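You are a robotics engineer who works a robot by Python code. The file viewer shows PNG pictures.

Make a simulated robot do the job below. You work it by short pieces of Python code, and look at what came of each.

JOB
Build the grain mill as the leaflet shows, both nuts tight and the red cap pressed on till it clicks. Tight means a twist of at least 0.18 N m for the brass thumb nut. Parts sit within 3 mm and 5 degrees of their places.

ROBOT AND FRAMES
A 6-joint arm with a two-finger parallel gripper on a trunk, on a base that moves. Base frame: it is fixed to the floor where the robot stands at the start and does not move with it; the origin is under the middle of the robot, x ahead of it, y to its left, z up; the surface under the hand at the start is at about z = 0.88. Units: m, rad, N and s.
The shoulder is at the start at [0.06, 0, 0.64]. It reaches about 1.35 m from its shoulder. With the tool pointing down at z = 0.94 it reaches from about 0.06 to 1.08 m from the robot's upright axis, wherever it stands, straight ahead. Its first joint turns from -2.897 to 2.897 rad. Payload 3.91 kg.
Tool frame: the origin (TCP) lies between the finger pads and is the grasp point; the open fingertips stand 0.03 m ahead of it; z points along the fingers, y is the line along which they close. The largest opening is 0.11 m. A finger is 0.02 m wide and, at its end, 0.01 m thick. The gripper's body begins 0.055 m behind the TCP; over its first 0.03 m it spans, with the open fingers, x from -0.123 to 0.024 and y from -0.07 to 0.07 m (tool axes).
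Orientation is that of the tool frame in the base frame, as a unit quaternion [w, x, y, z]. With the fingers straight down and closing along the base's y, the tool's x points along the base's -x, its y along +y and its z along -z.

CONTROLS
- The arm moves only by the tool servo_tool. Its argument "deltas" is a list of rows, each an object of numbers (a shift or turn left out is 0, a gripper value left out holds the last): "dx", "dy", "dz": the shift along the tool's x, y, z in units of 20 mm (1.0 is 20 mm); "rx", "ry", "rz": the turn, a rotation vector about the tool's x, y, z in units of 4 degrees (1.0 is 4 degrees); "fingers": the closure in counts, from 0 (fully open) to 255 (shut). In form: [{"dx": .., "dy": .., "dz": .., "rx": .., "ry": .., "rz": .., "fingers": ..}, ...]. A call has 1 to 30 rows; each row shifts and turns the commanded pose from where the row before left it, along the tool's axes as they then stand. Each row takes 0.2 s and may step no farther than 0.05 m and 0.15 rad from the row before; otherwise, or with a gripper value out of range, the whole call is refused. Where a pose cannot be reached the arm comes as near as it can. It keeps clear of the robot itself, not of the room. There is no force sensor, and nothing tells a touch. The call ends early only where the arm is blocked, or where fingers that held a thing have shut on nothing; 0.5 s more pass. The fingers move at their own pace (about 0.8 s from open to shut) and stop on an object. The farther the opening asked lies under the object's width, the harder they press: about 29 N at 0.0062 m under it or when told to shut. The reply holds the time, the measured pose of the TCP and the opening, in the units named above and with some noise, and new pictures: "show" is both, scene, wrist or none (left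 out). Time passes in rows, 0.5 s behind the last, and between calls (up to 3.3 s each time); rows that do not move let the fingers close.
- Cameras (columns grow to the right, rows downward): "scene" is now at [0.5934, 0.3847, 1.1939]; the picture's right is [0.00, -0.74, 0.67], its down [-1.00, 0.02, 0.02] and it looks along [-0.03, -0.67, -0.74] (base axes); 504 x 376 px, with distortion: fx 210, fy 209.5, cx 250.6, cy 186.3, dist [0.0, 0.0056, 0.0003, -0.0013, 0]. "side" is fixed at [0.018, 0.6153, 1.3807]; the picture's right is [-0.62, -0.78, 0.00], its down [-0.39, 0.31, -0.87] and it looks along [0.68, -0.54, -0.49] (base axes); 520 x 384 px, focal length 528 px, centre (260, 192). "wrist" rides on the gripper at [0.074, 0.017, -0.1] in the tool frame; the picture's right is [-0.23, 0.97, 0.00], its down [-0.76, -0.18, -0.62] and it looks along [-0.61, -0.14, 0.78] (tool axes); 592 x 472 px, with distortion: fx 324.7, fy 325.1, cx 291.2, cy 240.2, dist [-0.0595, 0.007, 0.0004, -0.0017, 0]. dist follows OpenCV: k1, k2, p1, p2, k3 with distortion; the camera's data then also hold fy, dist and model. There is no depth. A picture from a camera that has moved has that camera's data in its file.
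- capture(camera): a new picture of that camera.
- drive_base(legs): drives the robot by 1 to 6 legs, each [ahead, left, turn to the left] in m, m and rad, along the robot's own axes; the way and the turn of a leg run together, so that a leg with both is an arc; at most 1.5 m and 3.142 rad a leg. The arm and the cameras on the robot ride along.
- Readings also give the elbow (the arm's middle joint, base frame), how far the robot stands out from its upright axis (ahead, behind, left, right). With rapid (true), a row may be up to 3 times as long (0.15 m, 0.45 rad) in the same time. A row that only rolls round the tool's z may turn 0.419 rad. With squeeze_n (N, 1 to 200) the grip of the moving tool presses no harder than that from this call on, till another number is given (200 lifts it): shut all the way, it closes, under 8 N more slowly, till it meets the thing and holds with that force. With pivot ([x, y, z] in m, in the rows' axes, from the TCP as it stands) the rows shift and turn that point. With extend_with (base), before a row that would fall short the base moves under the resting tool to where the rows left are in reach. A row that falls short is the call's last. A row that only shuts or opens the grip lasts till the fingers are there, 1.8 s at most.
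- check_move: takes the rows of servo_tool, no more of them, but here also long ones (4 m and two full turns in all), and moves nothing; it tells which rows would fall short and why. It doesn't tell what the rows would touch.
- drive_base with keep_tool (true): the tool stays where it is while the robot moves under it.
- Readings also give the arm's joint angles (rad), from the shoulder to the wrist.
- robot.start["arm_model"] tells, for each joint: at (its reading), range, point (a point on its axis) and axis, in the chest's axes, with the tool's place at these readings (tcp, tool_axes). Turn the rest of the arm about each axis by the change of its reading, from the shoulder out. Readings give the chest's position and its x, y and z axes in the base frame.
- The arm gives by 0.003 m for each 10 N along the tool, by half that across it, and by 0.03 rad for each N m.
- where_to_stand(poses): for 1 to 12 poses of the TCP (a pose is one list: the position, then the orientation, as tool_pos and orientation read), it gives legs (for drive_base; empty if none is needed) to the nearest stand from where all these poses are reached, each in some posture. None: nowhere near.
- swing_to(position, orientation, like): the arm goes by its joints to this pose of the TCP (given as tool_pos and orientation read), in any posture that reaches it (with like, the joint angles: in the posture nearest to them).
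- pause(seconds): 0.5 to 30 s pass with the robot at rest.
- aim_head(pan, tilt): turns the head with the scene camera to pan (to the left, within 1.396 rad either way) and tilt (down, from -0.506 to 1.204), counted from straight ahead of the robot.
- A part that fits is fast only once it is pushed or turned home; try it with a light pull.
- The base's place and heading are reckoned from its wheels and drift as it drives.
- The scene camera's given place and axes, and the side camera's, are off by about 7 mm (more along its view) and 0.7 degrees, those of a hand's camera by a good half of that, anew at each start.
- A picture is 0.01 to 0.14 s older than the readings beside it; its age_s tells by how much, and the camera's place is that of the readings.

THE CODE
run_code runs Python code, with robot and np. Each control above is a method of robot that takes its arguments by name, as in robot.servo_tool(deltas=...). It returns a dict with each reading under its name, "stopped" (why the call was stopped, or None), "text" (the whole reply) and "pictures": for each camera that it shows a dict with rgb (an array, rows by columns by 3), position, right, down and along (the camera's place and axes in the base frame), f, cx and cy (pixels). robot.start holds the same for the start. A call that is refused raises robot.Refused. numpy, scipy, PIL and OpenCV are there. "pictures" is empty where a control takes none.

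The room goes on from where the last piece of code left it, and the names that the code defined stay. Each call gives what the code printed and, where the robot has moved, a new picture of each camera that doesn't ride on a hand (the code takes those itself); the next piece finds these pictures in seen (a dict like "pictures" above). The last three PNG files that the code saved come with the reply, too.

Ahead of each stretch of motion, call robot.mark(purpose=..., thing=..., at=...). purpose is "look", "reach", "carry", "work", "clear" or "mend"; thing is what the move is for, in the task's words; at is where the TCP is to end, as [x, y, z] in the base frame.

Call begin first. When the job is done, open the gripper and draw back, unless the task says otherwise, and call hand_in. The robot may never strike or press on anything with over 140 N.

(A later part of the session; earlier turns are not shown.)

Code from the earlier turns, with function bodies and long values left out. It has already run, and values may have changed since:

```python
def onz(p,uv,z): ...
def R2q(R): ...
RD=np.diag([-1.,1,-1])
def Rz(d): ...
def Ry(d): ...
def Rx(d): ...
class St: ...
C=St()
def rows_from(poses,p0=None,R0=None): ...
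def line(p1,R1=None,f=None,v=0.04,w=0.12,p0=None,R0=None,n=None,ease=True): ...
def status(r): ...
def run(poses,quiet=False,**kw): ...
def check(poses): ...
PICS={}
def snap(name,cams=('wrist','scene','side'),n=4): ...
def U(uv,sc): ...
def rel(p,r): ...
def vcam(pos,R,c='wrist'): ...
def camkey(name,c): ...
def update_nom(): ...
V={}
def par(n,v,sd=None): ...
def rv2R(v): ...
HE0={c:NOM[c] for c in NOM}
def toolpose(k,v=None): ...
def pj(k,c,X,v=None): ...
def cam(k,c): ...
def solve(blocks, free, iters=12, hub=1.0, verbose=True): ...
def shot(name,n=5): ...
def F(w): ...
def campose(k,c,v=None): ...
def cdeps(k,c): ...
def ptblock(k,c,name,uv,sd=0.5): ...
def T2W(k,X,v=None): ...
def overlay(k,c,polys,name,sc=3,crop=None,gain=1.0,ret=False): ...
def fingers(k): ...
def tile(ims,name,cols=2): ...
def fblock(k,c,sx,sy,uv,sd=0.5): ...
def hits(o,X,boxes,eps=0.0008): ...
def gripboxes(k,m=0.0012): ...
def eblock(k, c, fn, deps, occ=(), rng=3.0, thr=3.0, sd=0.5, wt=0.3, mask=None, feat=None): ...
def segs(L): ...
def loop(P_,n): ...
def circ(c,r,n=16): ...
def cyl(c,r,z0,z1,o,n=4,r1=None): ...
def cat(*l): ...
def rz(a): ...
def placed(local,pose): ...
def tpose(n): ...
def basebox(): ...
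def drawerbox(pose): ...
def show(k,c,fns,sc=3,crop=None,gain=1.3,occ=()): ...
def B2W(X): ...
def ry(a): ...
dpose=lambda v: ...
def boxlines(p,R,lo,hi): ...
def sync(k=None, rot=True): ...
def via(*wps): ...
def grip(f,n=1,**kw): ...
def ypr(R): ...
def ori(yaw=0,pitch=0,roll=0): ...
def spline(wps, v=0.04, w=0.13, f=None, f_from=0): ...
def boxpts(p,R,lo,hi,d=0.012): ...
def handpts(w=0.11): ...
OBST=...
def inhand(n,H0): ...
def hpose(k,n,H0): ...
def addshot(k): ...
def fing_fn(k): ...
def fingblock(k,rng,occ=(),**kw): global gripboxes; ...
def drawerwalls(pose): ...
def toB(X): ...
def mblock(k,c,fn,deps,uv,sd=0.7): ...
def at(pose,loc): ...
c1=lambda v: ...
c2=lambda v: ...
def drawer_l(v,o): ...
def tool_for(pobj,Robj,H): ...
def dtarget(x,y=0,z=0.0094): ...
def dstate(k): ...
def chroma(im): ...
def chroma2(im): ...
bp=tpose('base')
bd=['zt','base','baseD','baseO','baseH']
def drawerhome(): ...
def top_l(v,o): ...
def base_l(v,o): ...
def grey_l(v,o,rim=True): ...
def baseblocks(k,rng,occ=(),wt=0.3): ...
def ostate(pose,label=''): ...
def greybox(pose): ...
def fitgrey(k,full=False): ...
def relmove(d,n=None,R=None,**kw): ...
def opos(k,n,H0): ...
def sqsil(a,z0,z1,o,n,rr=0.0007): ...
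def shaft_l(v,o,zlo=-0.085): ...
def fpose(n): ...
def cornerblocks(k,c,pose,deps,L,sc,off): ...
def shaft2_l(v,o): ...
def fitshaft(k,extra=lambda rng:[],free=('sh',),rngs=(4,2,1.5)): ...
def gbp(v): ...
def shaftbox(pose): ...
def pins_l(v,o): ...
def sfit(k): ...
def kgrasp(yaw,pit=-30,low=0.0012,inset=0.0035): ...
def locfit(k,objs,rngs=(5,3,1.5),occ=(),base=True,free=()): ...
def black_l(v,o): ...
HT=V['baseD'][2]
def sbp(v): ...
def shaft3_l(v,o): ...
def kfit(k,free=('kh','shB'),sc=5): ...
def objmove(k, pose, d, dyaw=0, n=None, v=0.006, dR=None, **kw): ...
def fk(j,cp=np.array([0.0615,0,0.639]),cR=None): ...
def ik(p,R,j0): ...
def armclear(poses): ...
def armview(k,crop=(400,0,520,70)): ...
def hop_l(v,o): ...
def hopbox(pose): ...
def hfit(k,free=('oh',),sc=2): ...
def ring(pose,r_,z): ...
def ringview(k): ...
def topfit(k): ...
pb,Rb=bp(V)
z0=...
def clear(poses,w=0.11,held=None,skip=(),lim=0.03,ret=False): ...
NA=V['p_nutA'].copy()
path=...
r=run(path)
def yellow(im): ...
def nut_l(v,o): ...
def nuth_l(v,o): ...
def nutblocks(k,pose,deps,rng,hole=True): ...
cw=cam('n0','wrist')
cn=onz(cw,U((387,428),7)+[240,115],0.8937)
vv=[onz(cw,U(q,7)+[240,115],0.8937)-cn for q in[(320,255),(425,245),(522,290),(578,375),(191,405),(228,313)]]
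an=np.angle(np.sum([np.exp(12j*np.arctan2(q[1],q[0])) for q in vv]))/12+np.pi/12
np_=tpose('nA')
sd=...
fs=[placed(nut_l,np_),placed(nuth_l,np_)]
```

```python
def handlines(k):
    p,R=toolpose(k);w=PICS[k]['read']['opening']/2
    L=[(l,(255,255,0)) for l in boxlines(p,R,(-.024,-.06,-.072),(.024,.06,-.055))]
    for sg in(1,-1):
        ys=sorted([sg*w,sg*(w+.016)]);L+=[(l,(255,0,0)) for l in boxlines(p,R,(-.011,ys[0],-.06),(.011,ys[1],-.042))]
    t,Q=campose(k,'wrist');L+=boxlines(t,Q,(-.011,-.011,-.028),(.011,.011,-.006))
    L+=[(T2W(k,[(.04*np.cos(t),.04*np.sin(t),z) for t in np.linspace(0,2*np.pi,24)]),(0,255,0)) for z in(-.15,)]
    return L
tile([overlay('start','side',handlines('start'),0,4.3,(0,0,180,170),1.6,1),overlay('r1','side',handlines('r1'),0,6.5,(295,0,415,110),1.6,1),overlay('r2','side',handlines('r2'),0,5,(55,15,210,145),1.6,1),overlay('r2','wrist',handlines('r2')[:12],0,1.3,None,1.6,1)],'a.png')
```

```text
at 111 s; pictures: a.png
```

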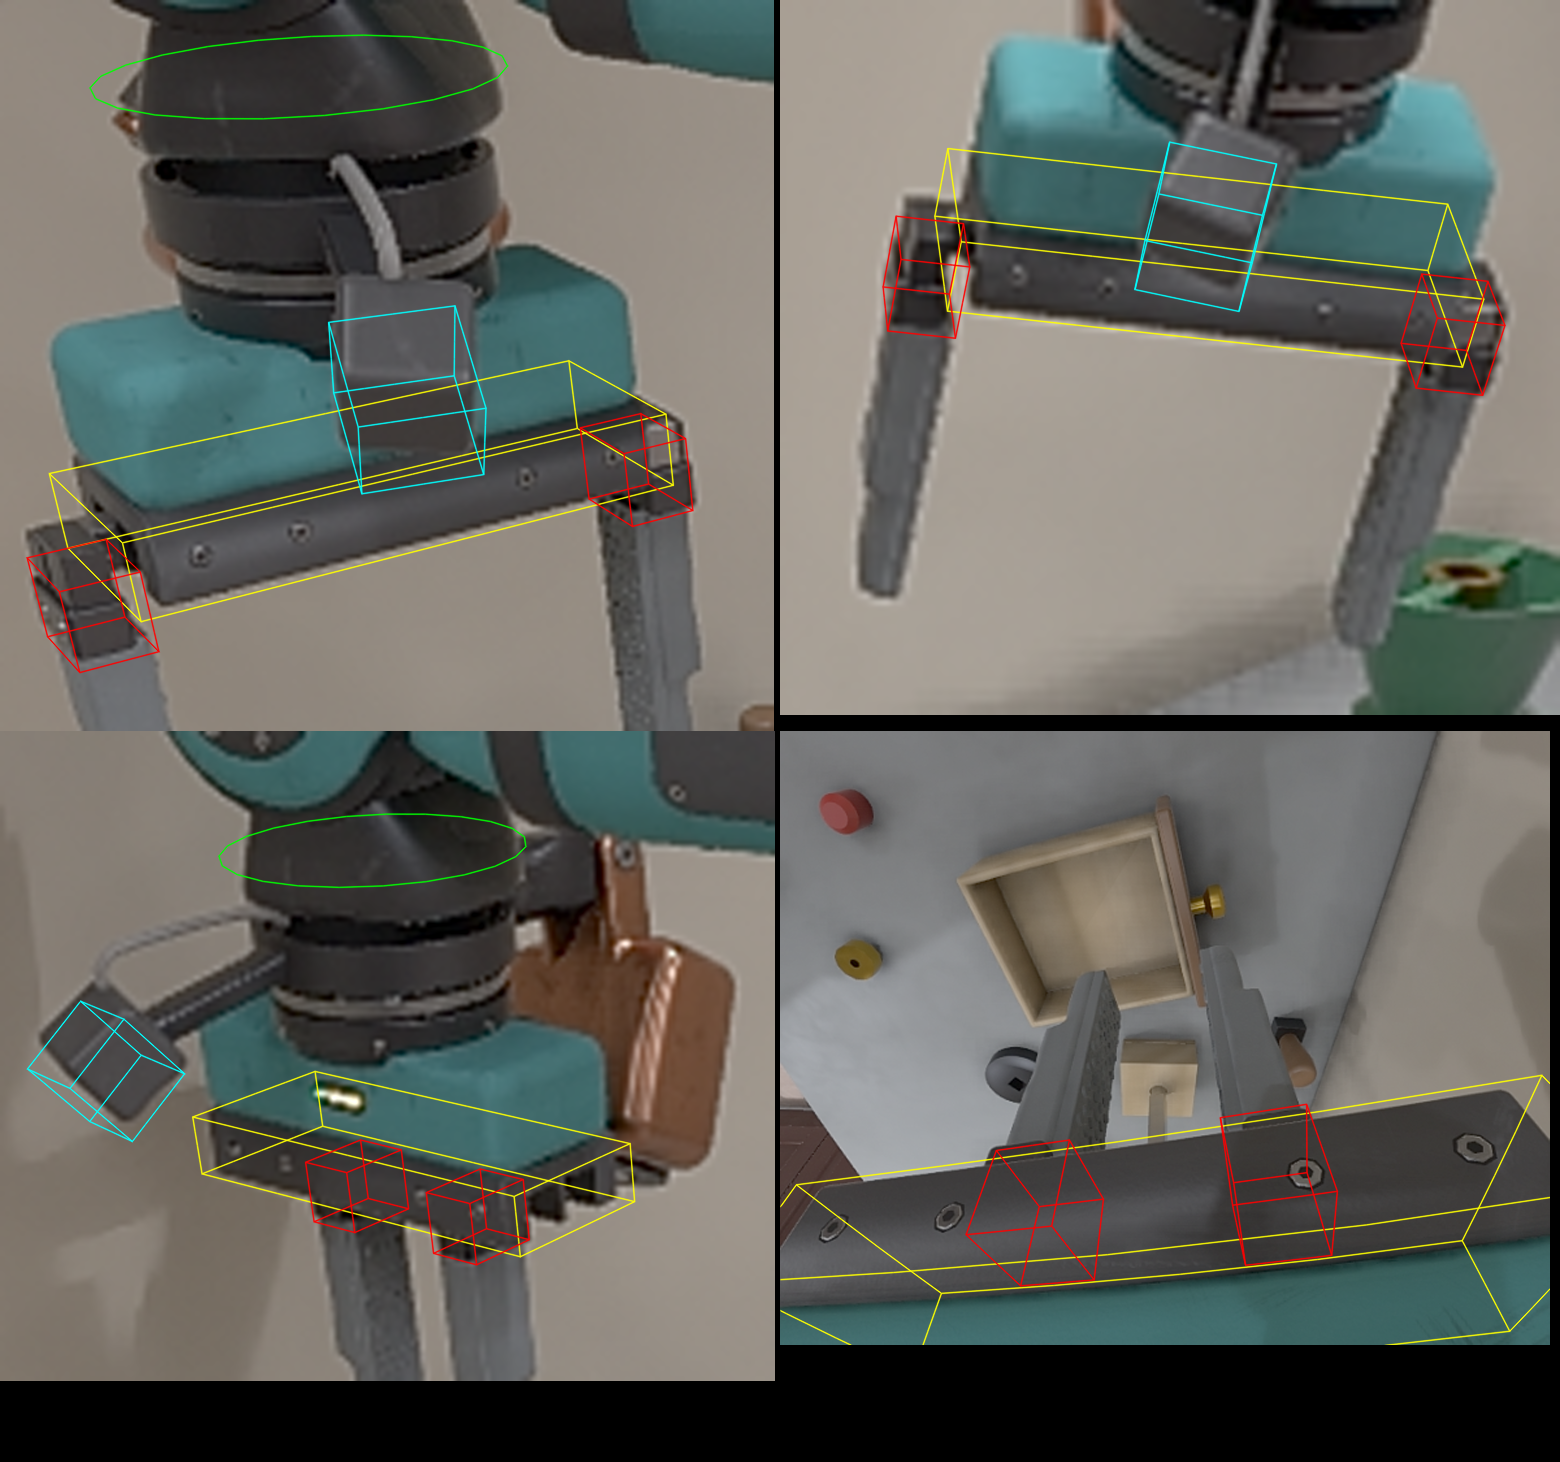

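```python
def handpts(w=0.11):
    I=np.eye(3);o=np.zeros(3);w=w/2
    ts,Qs=HE0['scene1'][0]+V['c_scene1'][:3],HE0['scene1'][1];tw,Qw=HE0['wrist']
    return {'fing':np.vstack([boxpts(o,I,(-.01,w,.005),(.01,w+.011,.03)),boxpts(o,I,(-.01,-w-.011,.005),(.01,-w,.03)),boxpts(o,I,(-.011,w,-.06),(.011,w+.016,.005),.005),boxpts(o,I,(-.011,-w-.016,-.06),(.011,-w,.005),.005)]),
     'body':boxpts(o,I,(-.025,-.058,-.11),(.025,.058,-.055)),'head':np.vstack([boxpts(ts,Qs,(-.042,-.022,-.07),(.042,.022,0)),boxpts(o,I,(-.125,-.025,-.16),(-.03,.025,-.10),.008)]),
     'cam':boxpts(tw,Qw,(-.012,-.012,-.03),(.012,.012,-.004)),'wrist':np.array([(.042*np.cos(t),.042*np.sin(t),z) for t in np.linspace(0,6.28,24) for z in np.linspace(-.2,-.11,10)])}
sync('n0');G=np.r_[V['nA'][:2],V['zt']+0.038]
r=run(via((G,ori(151),dict(v=0.008))));a=shot('n1',3);V['h_n1'][:]=V['h_n0']
for rng in(4,2,1.2): solve(nutblocks('n1',np_,[],rng)+[fingblock('n1',rng,wt=.15)],['s_n1','h_n1','o_n1'],verbose=False)
e=toolpose('n1')[0]-G;print(Rz(151).T@e)
```

```text
t 112.2 pos [0.4698 0.2195 0.9186] err mm [-0.5 -1.1  3.1] rot err deg [-0.18  0.26 -0.04] open 0.0441 stopped None j [-0.492, -0.206, 0.0, 2.053, 0.002, 1.295, -2.143]
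[0.0007 0.002  0.0009]
at 112 s; pictures: scene, side
```

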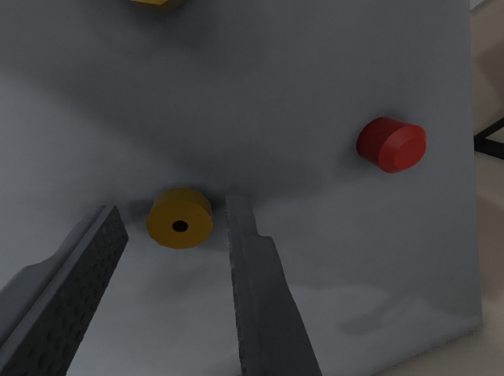

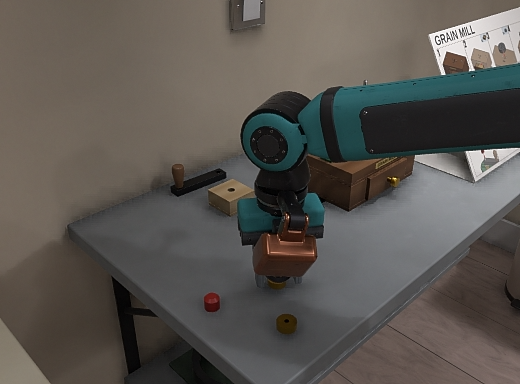

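```python
r=run([(C.p+[0.0004,0.0007,-0.0008],C.R,255),(C.p+[0.0004,0.0007,-0.0008],C.R,255),(C.p+[0.0004,0.0007,-0.0008],C.R,255)]);a=shot('n2',3);V['h_n2'][:]=V['h_n1']
NH0=(np.array([0,0,0.038]),RD.T);par('nh',np.zeros(6),[0.003]*3+[0.02,0.05,0.3])
def nfit(k,scene=True,rngs=(4,2,1.2)):
    hp=hpose(k,'nh',NH0)
    for rng in rngs:
        bl=nutblocks(k,hp,['nh','s_'+k],rng)+[fingblock(k,rng,wt=.15)]+(millblocks(k,rng,[(*hp(V),(-.015,-.015,0),(.015,.015,.016))]) if scene else [])
        solve(bl,['nh','s_'+k,'h_'+k,'o_'+k],hub=rng/1.5,verbose=False)
    print(k,'in hand mm',np.round(V['nh'][:3]*1000,2),'deg',np.round(np.degrees(V['nh'][3:]),1),'s',np.round(V['s_'+k][:3]*1000,1));return hp
par('hopB',[-0.0006,0.001,0.0003,0],[.001,.001,.001,.01])
def obp(v):
    p,R=bp(v);return p+R@(v['hopB'][:3]+[0,0,v['baseD'][2]]),R@rz(v['hopB'][3])
def millblocks(k,rng,occ=()):
    oc=basebox()+drawerhome()+hopbox(obp)+list(occ)
    return [eblock(k,c,placed(base_l,bp),bd,oc,rng,thr=5) for c in('wrist','scene')]
hp=nfit('n2',False);sync('n2');HN=inhand('nh',NH0)(V)
RE=ori(163);E=B2W([*V['studL'][:2],HT+0.020+0.010])-RE@HN[0];print(E)
p0=C.p+C.dp
path=spline([[p0[0]+.003,p0[1]-.005,0.965,152],[0.56,0.07,1.05,160],[0.608,-0.012,1.045,163],[*E,163]],v=0.032);clear(path,0.027,boxpts(*HN,(-.014,-.014,0),(.014,.014,.015)),skip=('nutA',))
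if 0.024<r['opening']<0.029:
    robot.mark(purpose='carry',thing='brass thumb nut',at=(E-[0,0,0.012]).tolist())
    r=run(path);a=shot('n3',5);V['h_n3'][:]=V['h_n2']
    hp=nfit('n3');ostate(hp)
    def nshow(k,hp):
        fs=[placed(nut_l,hp),placed(nuth_l,hp),placed(base_l,bp),placed(pins_l,bp)];oc=basebox()+hopbox(obp)
        tile([show(k,'wrist',fs,1.7,(0,0,592,376),1.5,oc)[:,120:900],show(k,'scene',fs,1.55,None,1.5,oc)],'a.png')
    nshow('n3',hp)
```

```text
t 112.9 pos [0.4697 0.2206 0.9189] err mm [-1.  -0.7  4.2] rot err deg [-0.18  0.26 -0.16] open 0.025 stopped None j [-0.496, -0.204, 0.0, 2.053, 0.0, 1.295, -2.14]
n2 in hand mm [ 0.43 -0.12  0.65] deg [ 0.4 -1.5  6.8] s [-0.  0. -0.]
[ 0.6141 -0.0241  1.0256]
14 rows; {('fing', 'table'): (0.0209, 0), ('held', 'table'): (0.0118, 0), ('fing', 'hop'): (0.0074, 13), ('held', 'studL'): (0.0086, 13), ('fing', 'studL'): (0.0213, 13), ('body', 'shaft2'): (0.0174, 13), ('body', 'shaft'): (0.0275, 13), ('held', 'base'): (0.0297, 13)}
t 116.6 pos [ 0.6155 -0.0241  1.0234] err mm [ 0.3 -0.6  1.5] rot err deg [ 0.22  0.22 -0.33] open 0.025 stopped None j [0.047, -0.07, 0.0, 1.731, 0.007, 1.477, -2.89]
n3 in hand mm [0.66 0.08 0.62] deg [-0.1 -1.   7.3] s [ 0.  -0.4  0.1]
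 in base mm [ 1.94 84.07 28.19] rot xyz deg [  0.68   0.86 149.9 ]
at 117 s; pictures: scene, side, a.png
```

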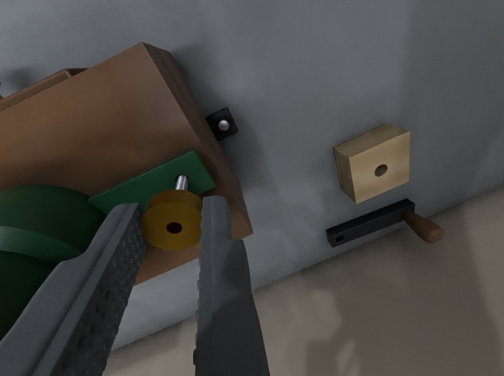

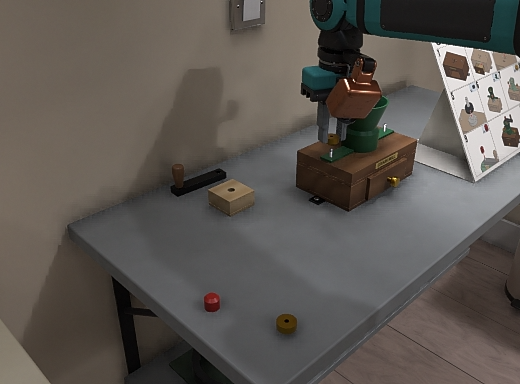

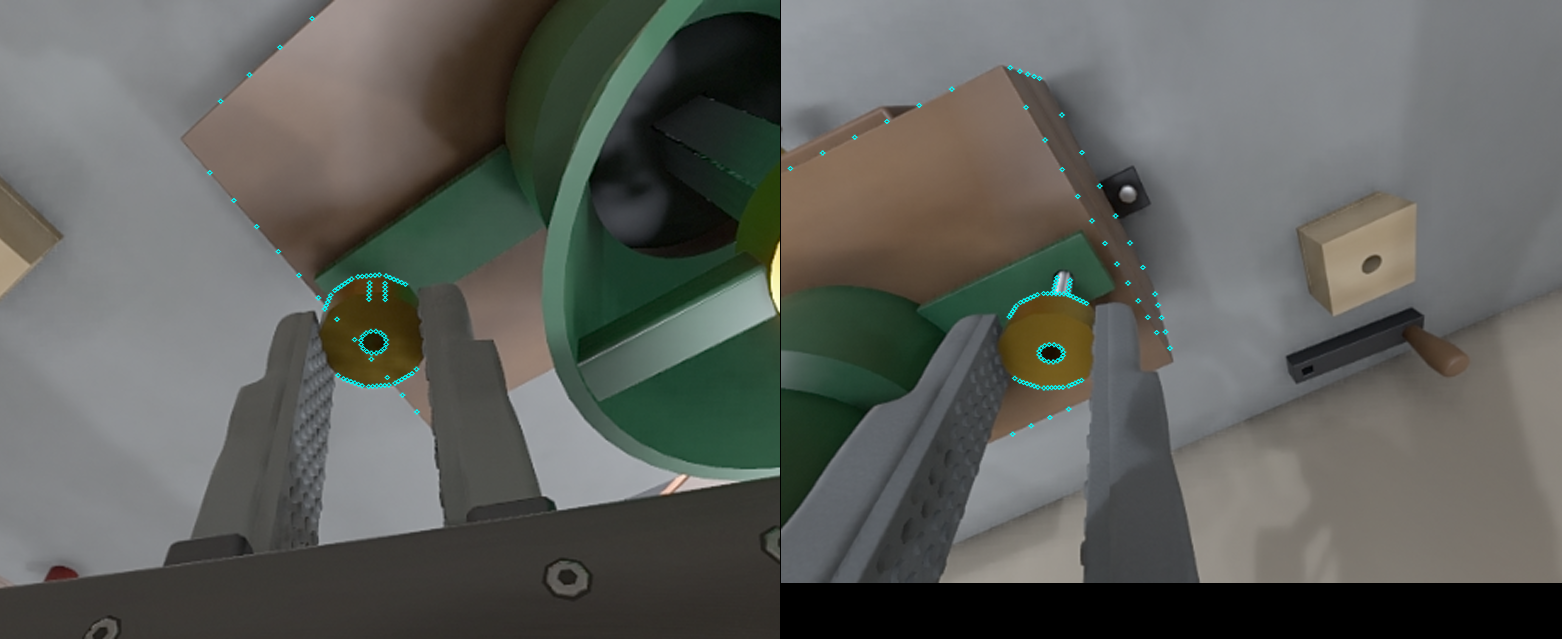

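```python
STL=np.array([0,0.085]);STR=np.array([0,-0.085])
e=opos('n3','nh',NH0)
r=relmove([(STL[0]-e[0])*.8,(STL[1]-e[1])*.6,0.0215-e[2]],n=4)
a=shot('n4',5);V['h_n4'][:]=V['h_n3'];hp=nfit('n4');ostate(hp)
def nzoom(k,hp,name='a.png',st=STL):
    fs=[placed(nut_l,hp),placed(nuth_l,hp)];u=pj(k,'side',B2W([*st,HT+.02]))[0]
    tile([show(k,'wrist',fs,5,(240,145,344,249),1.5),show(k,'scene',fs,5,(122,160,226,264),1.5),overlay(k,'side',[],0,10,(u[0]-26,u[1]-30,u[0]+26,u[1]+22),1.5,1)],name,3)
nzoom('n4',hp)
```

```text
t 118.1 pos [ 0.6147 -0.023   1.0184] err mm [1.1 0.1 3.1] rot err deg [ 0.12  0.35 -0.33] open 0.025 stopped None j [0.044, -0.075, 0.0, 1.747, 0.007, 1.466, -2.887]
n4 in hand mm [0.55 0.02 0.75] deg [-0.1 -1.2  7.4] s [-0.3 -0.2 -0.1]
 in base mm [-0.18 86.08 22.21] rot xyz deg [  0.83   1.05 149.78]
at 118 s; pictures: scene, side, a.png
```

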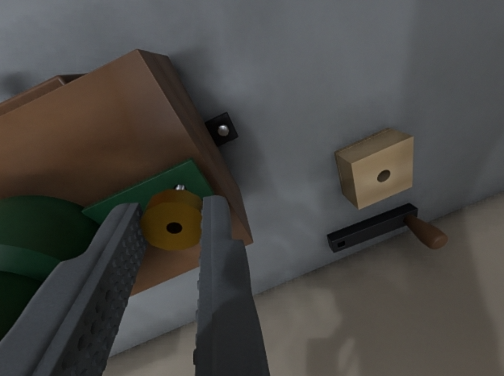

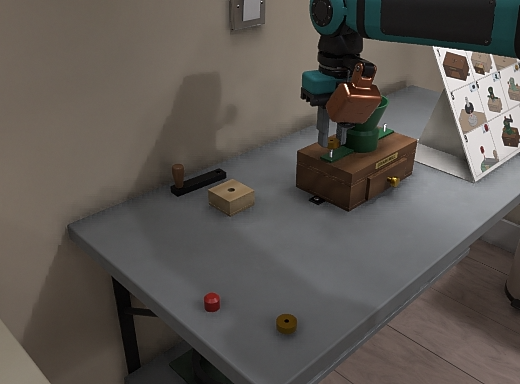

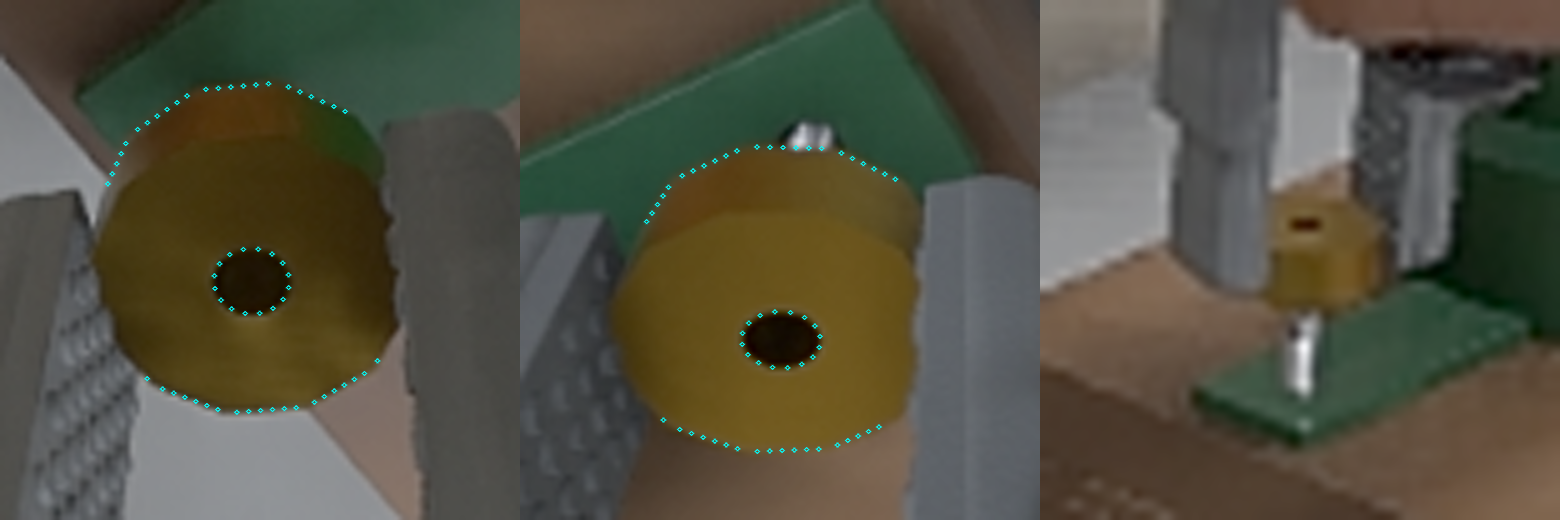

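```python
r=relmove([0.0001,-0.0007,-0.0045],n=4)
a=shot('n5',5);V['h_n5'][:]=V['h_n4'];hp=nfit('n5');ostate(hp);nzoom('n5',hp)
```

```text
t 119.3 pos [ 0.6155 -0.024   1.0138] err mm [ 1.7 -0.2  3. ] rot err deg [ 0.23  0.33 -0.22] open 0.025 stopped None j [0.045, -0.073, 0.0, 1.752, 0.007, 1.459, -2.89]
n5 in hand mm [0.62 0.03 0.66] deg [-0.1 -1.1  7.5] s [-0.4 -0.2  0.2]
 in base mm [-0.28 85.05 18.67] rot xyz deg [  0.79   0.92 149.74]
at 119 s; pictures: scene, side, a.png
```

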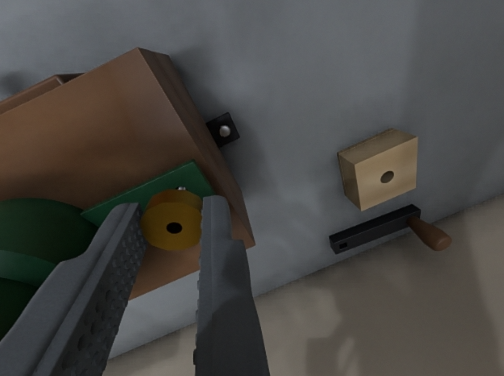

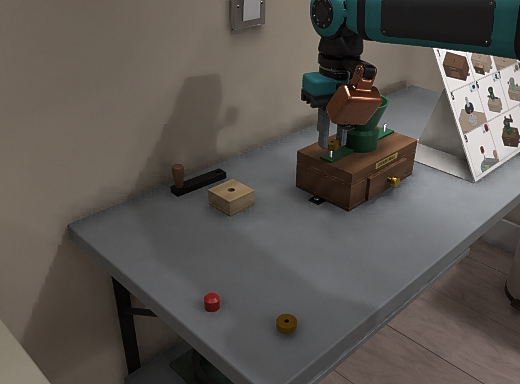

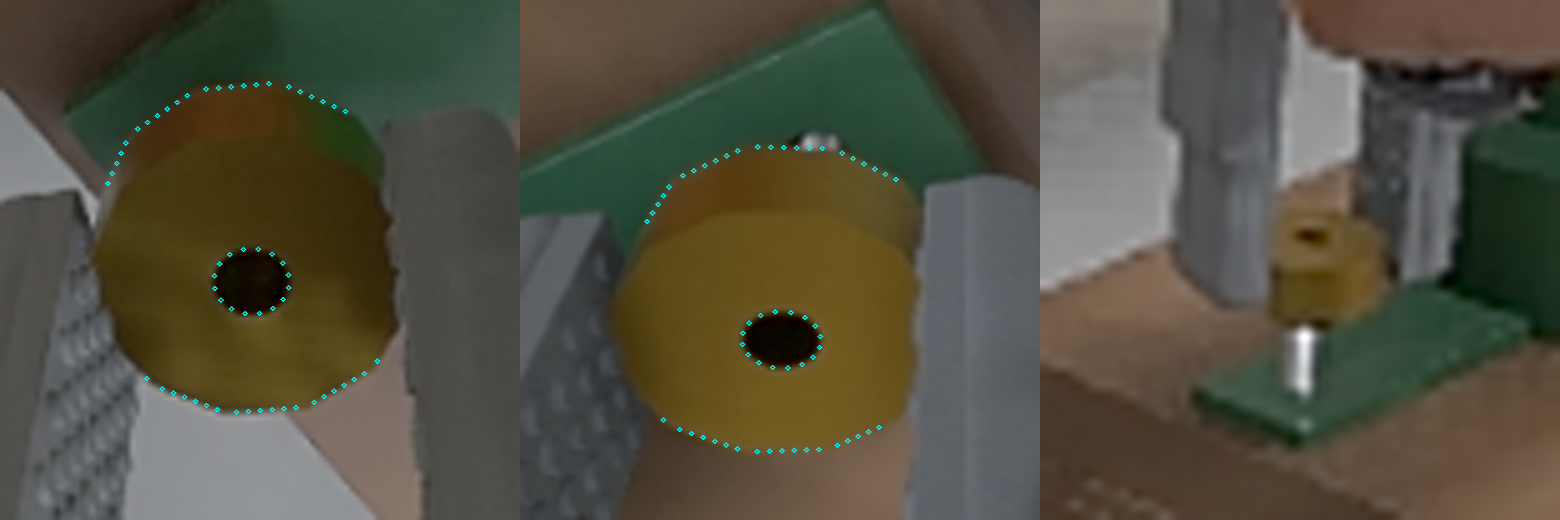

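```python
cnt=[5];prev=['n5']
def nstep(n=4):
    cnt[0]+=1;k='n%d'%cnt[0];shot(k,n);V['h_'+k][:]=V['h_'+prev[0]];prev[0]=k;hp=nfit(k);ostate(hp);return k,hp,opos(k,'nh',NH0)
e=opos('n5','nh',NH0)
for i in range(4):
    z=e[2];r=relmove([0,0,-0.003],n=2);k,hp,e=nstep()
    if z-e[2]<0.0019: break
nzoom(k,hp)
```

```text
t 120.0 pos [ 0.6146 -0.0259  1.0099] err mm [ 0.8 -2.1  2.1] rot err deg [ 0.23  0.33 -0.22] open 0.025 stopped None j [0.047, -0.073, 0.0, 1.759, 0.007, 1.454, -2.89]
n6 in hand mm [0.59 0.08 0.63] deg [-0.2 -1.2  7.3] s [-0.2  0.2  0.2]
 in base mm [-0.59 84.38 14.99] rot xyz deg [  0.73   1.09 149.95]
t 120.7 pos [ 0.6143 -0.0241  1.0081] err mm [ 0.5 -0.3  3.3] rot err deg [ 0.23  0.33 -0.22] open 0.025 stopped None j [0.047, -0.073, 0.0, 1.765, 0.007, 1.447, -2.892]
n7 in hand mm [0.68 0.07 0.58] deg [-0.1 -1.   7.2] s [ 0.1 -0.8 -0. ]
 in base mm [-0.53 84.54 12.22] rot xyz deg [  0.76   0.86 150.03]
t 121.3 pos [ 0.6145 -0.0241  1.007 ] err mm [ 0.7 -0.3  5.2] rot err deg [ 0.22  0.22 -0.22] open 0.0251 stopped None j [0.047, -0.073, 0.0, 1.77, 0.007, 1.442, -2.892]
n8 in hand mm [ 0.81 -0.03  0.79] deg [-0.  -0.1  6.7] s [ 0.1 -0.2 -0.4]
 in base mm [-0.02 84.95  9.87] rot xyz deg [  0.4   -0.03 150.49]
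t 121.9 pos [ 0.6145 -0.0241  1.0069] err mm [ 0.7 -0.3  8.1] rot err deg [ 0.22  0.22 -0.22] open 0.025 stopped None j [0.047, -0.073, 0.0, 1.77, 0.007, 1.442, -2.892]
n9 in hand mm [0.79 0.01 0.82] deg [-0.2 -0.   7.2] s [ 0.2 -0.2 -0.4]
 in base mm [-0.01 84.92  9.86] rot xyz deg [  0.26  -0.05 150.03]
at 122 s; pictures: scene, side, a.png
```

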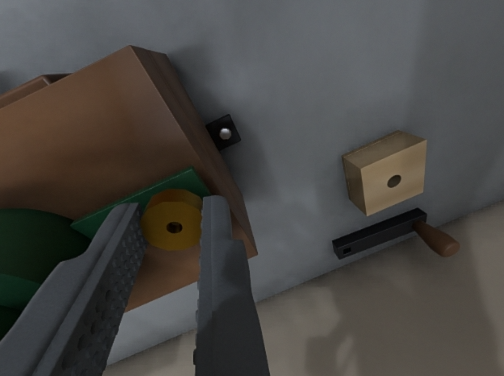

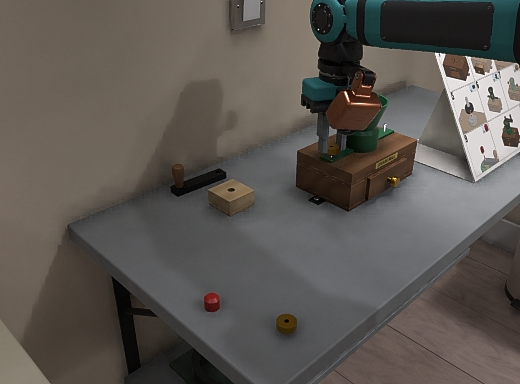

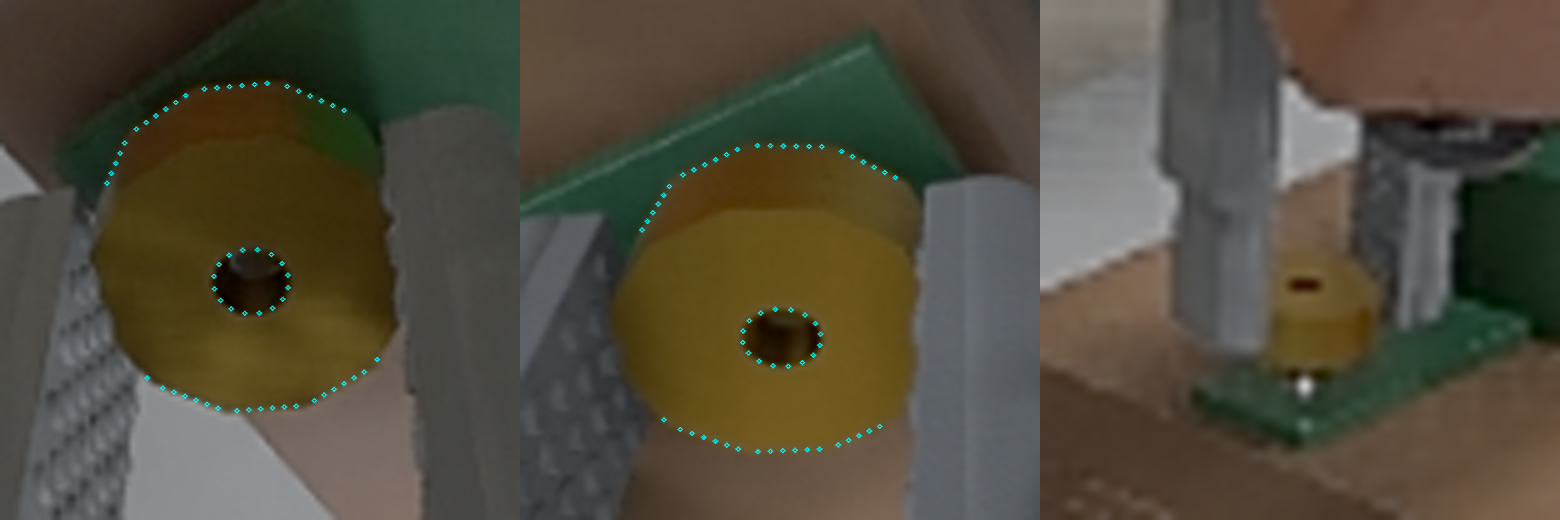

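```python
robot.mark(purpose='work',thing='brass thumb nut',at=B2W([*STL,HT+0.043]).tolist())
def roll(deg,d=(0,0,0),f=None,step=22.6):
    # turn about the tool's z; positive = clockwise seen from above
    out=[];p=C.p+np.array(d,float);done=0
    if np.any(np.array(d)!=0): done=np.sign(deg)*min(abs(deg),7);out.append((p,C.R@Rz(done),f))
    n=int(np.ceil(abs(deg-done)/step))
    return out+[(p,C.R@Rz(done+(deg-done)*(i+1)/n),f) for i in range(n)]
r=run(roll(135,(0,0,0.0022),step=19));k,hp,e=nstep();nzoom(k,hp);nshow(k,hp);nzoom(k,hp,'b.png')
```

```text
t 124.0 pos [ 0.6148 -0.0233  1.0049] err mm [1.  0.5 3.9] rot err deg [-0.1  -0.27  0.29] open 0.025 stopped None j [0.044, -0.077, 0.0, 1.772, 0.003, 1.433, -0.541]
n10 in hand mm [ 0.8  -0.03  0.78] deg [-0.2  0.8  6.8] s [ 0.5 -0.3  0. ]
 in base mm [-0.02 84.62  9.43] rot xyz deg [-0.05  0.23 15.96]
at 124 s; pictures: scene, side, a.png, b.png
```

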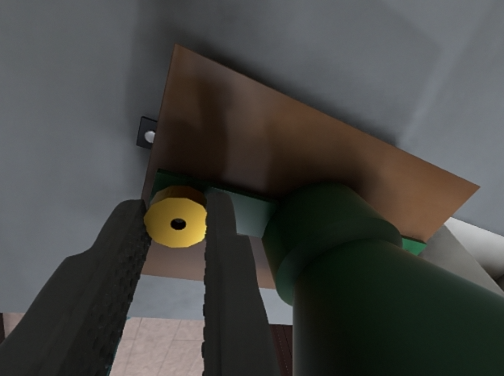

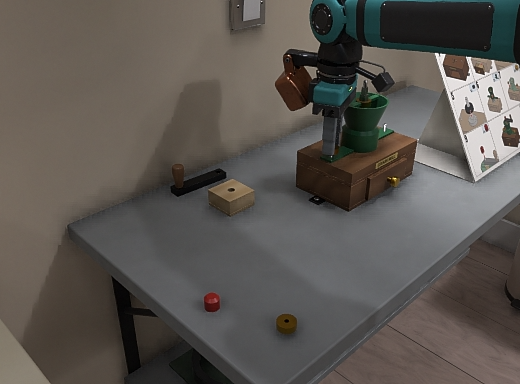

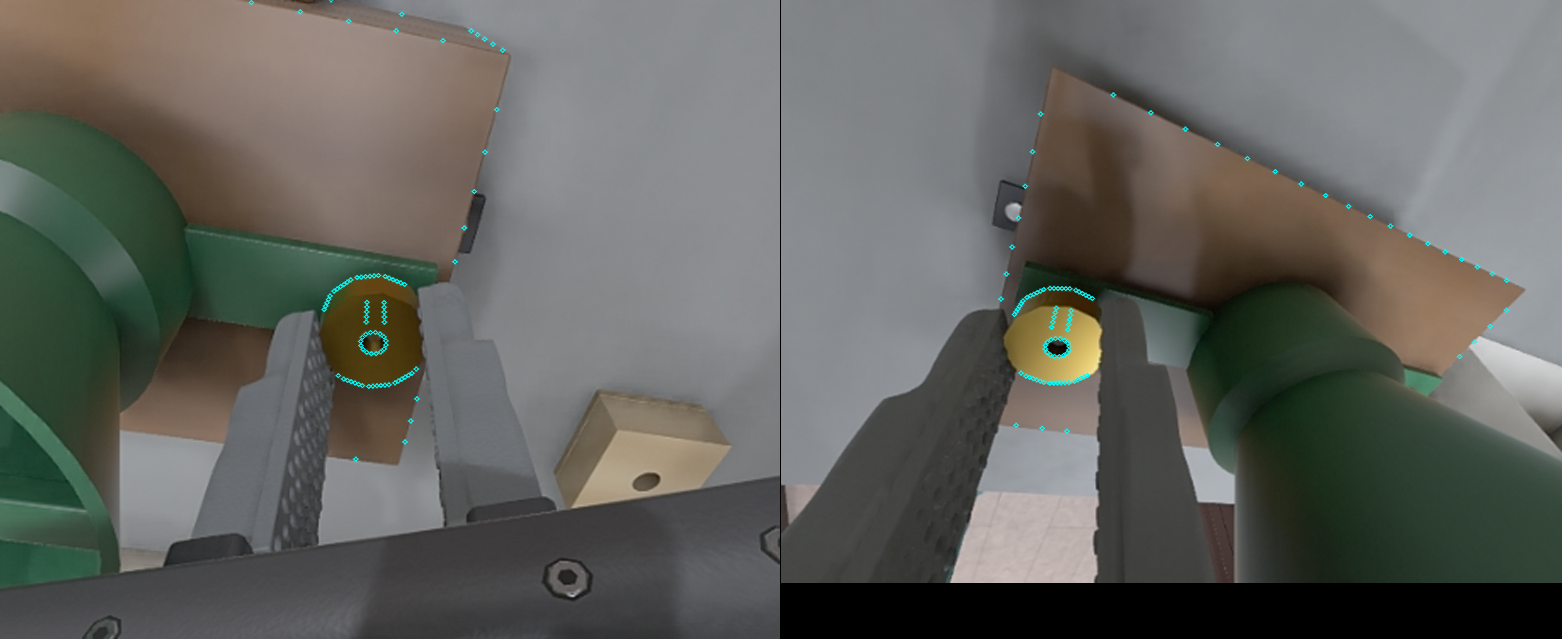

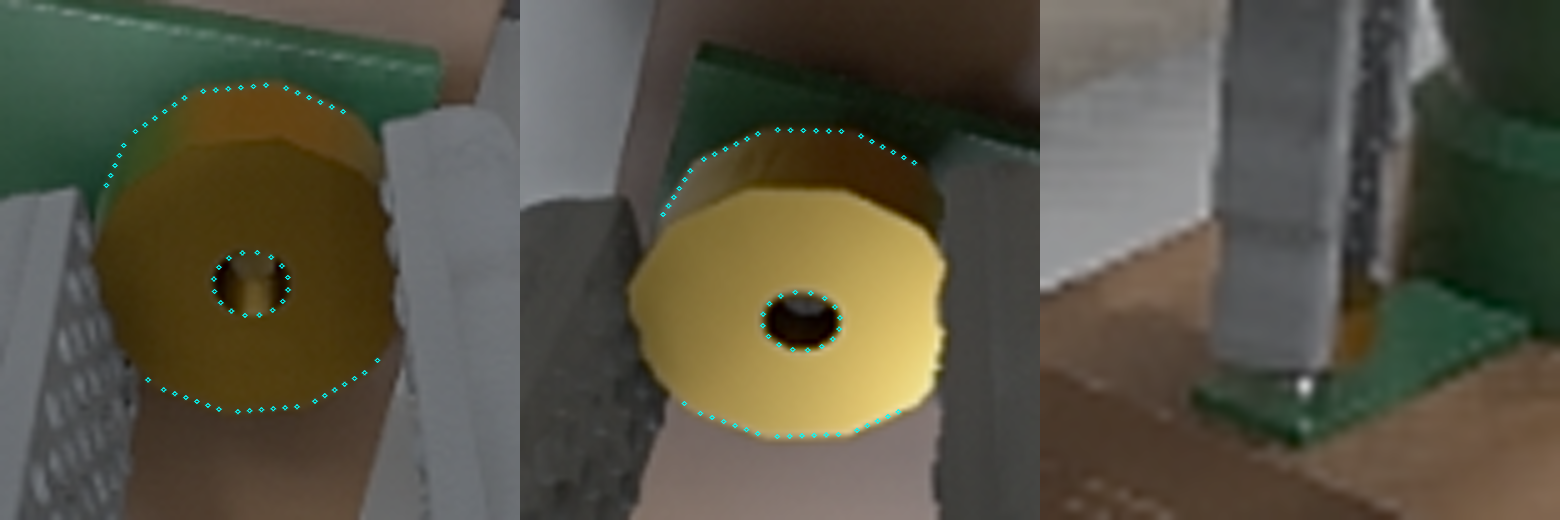

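```python
def tab_l(v,o):
    R_,H,ri,ro,l,w,t,rh,rb=v['hopD'];L=[]
    for sg in(1,-1):
        for sx in(1,-1):
            z=0 if sx*o[0]>w else t;L.append(((sx*w,sg*.04,z),(sx*w,sg*.098,z),12))
        z=0 if sg*o[1]>l else t;L.append(((w,sg*v['tabL'][0],z),(-w,sg*v['tabL'][0],z),6))
    return segs(L)
par('tabL',0.101,0.002)
def green(im): return (im[...,1]-im[...,0])[...,None]*1.5
def millblocks(k,rng,occ=()):
    oc=basebox()+drawerhome()+list(occ)
    return [eblock(k,c,placed(base_l,bp),bd,oc+hopbox(obp),rng,thr=5) for c in('wrist','scene')]+[eblock(k,c,placed(tab_l,obp),['hopB','tabL'],list(occ)+hopbox(obp)[1:],rng,feat=green) for c in('wrist','scene')]
ks=['n3','n5','n9','n10']
for rng in(3,1.5): solve(sum([millblocks(k,rng,[(*hpose(k,'nh',NH0)(V),(-.015,-.015,0),(.015,.015,.016))]) for k in ks],[]),['hopB','tabL'])
print(V['hopB'],V['tabL'])
for k in('n9','n10'): ostate(nfit(k))
def stroke(deg,dz=0,back=None,d=(0,0,0),wopen=0.034):
    f=F(wopen);back=deg if back is None else back
    run([(C.p,C.R,f)]+roll(-back,d,f),quiet=True)
    return run([(C.p,C.R,255)]*2+roll(deg,(0,0,dz),255,19))
r=stroke(135,-0.0005);k,hp,e=nstep();nzoom(k,hp)
```

```text
n 90 rms 1.54 med 0.57
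n 90 rms 1.07 med 0.53
[-0.0011  0.001   0.0011 -0.0027] [0.101]
n9 in hand mm [ 0.78 -0.02  0.85] deg [-0.1 -0.   6.9] s [ 0.2 -0.2 -0.5]
 in base mm [ 0.03 84.94  9.71] rot xyz deg [  0.34  -0.12 150.29]
n10 in hand mm [0.89 0.   0.71] deg [-0.2  1.   6.5] s [ 0.5 -0.4  0.1]
 in base mm [-0.13 84.61  9.61] rot xyz deg [-0.07  0.35 16.32]
t 129.1 pos [ 0.616  -0.0233  1.004 ] err mm [2.2 0.5 3.5] rot err deg [-0.07 -0.38  0.29] open 0.025 stopped None j [0.045, -0.077, 0.0, 1.775, 0.005, 1.428, -0.541]
n11 in hand mm [ 1.61 -0.11 -0.54] deg [0.3 1.1 6.4] s [ 0.1 -0.6  0. ]
 in base mm [-0.05 84.59  9.04] rot xyz deg [-0.51  0.23 16.34]
at 129 s; pictures: scene, side, a.png
```

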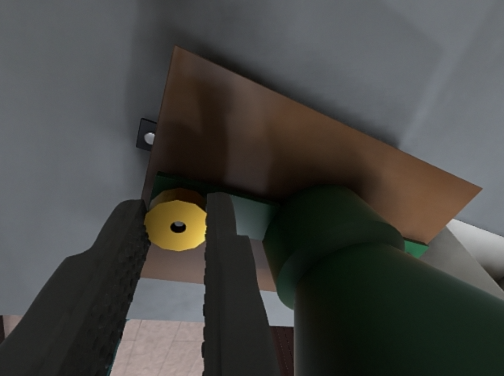

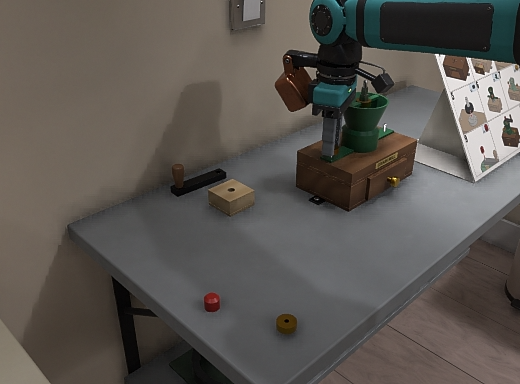

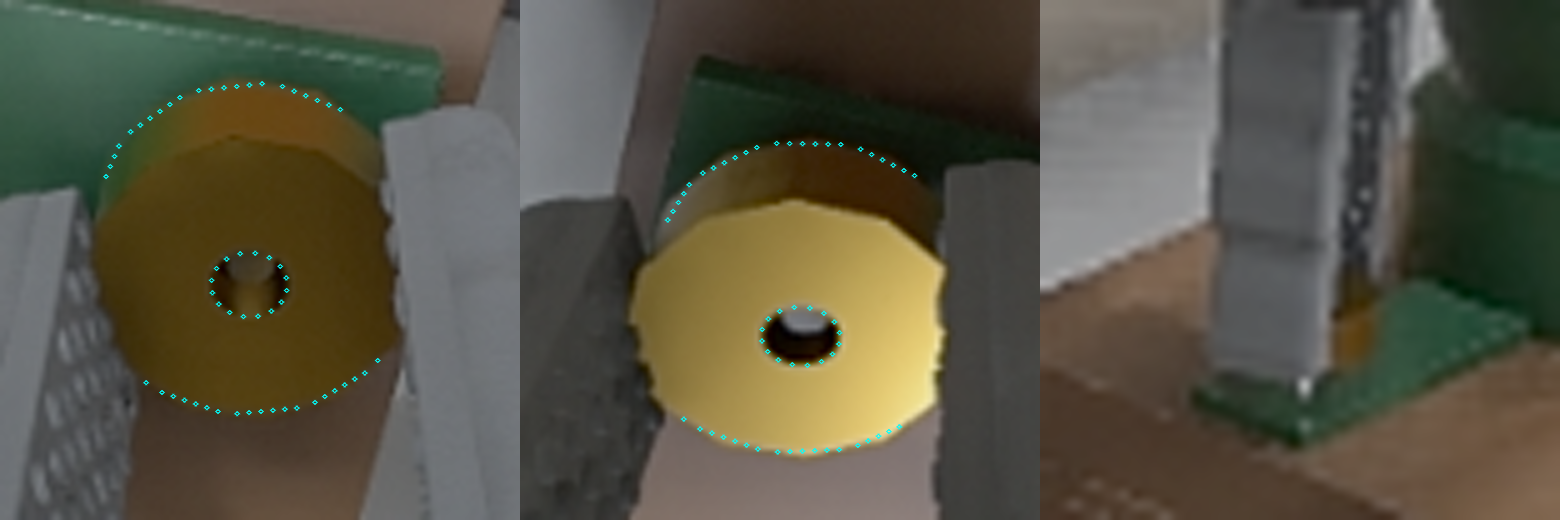

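```python
def nfit(k,scene=True,rngs=(4,2,1.2)):
    hp=hpose(k,'nh',NH0)
    def go(rng,free,it=4):
        bl=nutblocks(k,hp,['nh','s_'+k],rng)+[fingblock(k,rng,wt=.15)]+(millblocks(k,rng,[(*hp(V),(-.015,-.015,0),(.015,.015,.016))]) if scene else [])
        solve(bl,free,hub=rng/1.5,verbose=False,iters=it);return bl
    fr=['nh','s_'+k,'h_'+k,'o_'+k]
    for rng in rngs[:-1]: bl=go(rng,fr)
    cs=[]
    for ph in np.radians(np.arange(-15,15,1.5)):
        V['nh'][5]=ph;rr=np.concatenate([f(V) for f,d in nutblocks(k,hp,[],2.5,False)]);cs.append((np.minimum(rr**2,4).mean(),ph))
    V['nh'][5]=min(cs)[1];go(1.5,fr);go(rngs[-1],fr)
    print(k,'in hand mm',np.round(V['nh'][:3]*1000,2),'deg',np.round(np.degrees(V['nh'][3:]),1),'s',np.round(V['s_'+k][:3]*1000,1),end=' ');return hp
ostate(nfit('n11'))
C.dp=np.zeros(3);C.dR=np.eye(3)
for yaw in(167,110,20,0): print(yaw,clear([(B2W([*STL,HT+0.0415]),ori(yaw),0)],0.034,skip=('base','studL','studR'),lim=0.02,ret=True))
r=run(roll(26,step=14),quiet=True)
r=stroke(165,-0.0004,d=(-0.0007,0,0));k,hp,e=nstep();nshow(k,hp)
r=stroke(165,-0.0004);k,hp,e=nstep();nzoom(k,hp,'b.png')
```

```text
n11 in hand mm [ 1.61 -0.03 -0.61] deg [-0.1  1.  -7.7] s [ 0.1 -0.6  0.1]  in base mm [-0.06 84.71  9.13] rot xyz deg [-0.25  0.25 30.42]
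167 {('fing', 'hop'): (0.004, 0), ('body', 'shaft'): (0.0159, 0), ('body', 'shaft2'): (0.0176, 0), ('body', 'hop'): (0.0044, 0)}
110 {('body', 'hop'): (0.0122, 0), ('cam', 'shaft2'): (0.0086, 0)}
20 {('fing', 'hop'): (0.0041, 0), ('body', 'shaft'): (0.017, 0), ('body', 'shaft2'): (0.0189, 0), ('body', 'hop'): (0.0044, 0)}
0 {('fing', 'hop'): (0.0057, 0), ('body', 'shaft'): (0.0199, 0), ('body', 'hop'): (0.0044, 0), ('head', 'hop'): (0.0125, 0)}
t 136.0 pos [ 0.6138 -0.0238  1.0028] err mm [0.7 0.  2.7] rot err deg [-0.34 -0.18  0.09] open 0.0252 stopped None j [0.044, -0.077, 0.0, 1.778, -0.002, 1.429, -0.084]
n12 in hand mm [-0.35  0.08 -1.18] deg [-0.3  1.2 -8.5] s [ 0.2 -0.3 -0.2]  in base mm [-0.17 84.83  8.3 ] rot xyz deg [0.1  0.69 5.18]
t 142.2 pos [ 0.6123 -0.0236  1.0024] err mm [-0.8  0.2  2.7] rot err deg [-0.11 -0.17 -0.25] open 0.025 stopped None j [0.044, -0.079, 0.0, 1.778, 0.002, 1.428, -0.08]
n13 in hand mm [-0.6   0.04 -0.89] deg [-0.2  1.1 -8.9] s [ 0.6 -0.4 -0.1]  in base mm [-0.18 84.82  7.84] rot xyz deg [0.16 0.6  5.26]
at 142 s; pictures: scene, side, a.png, b.png
```

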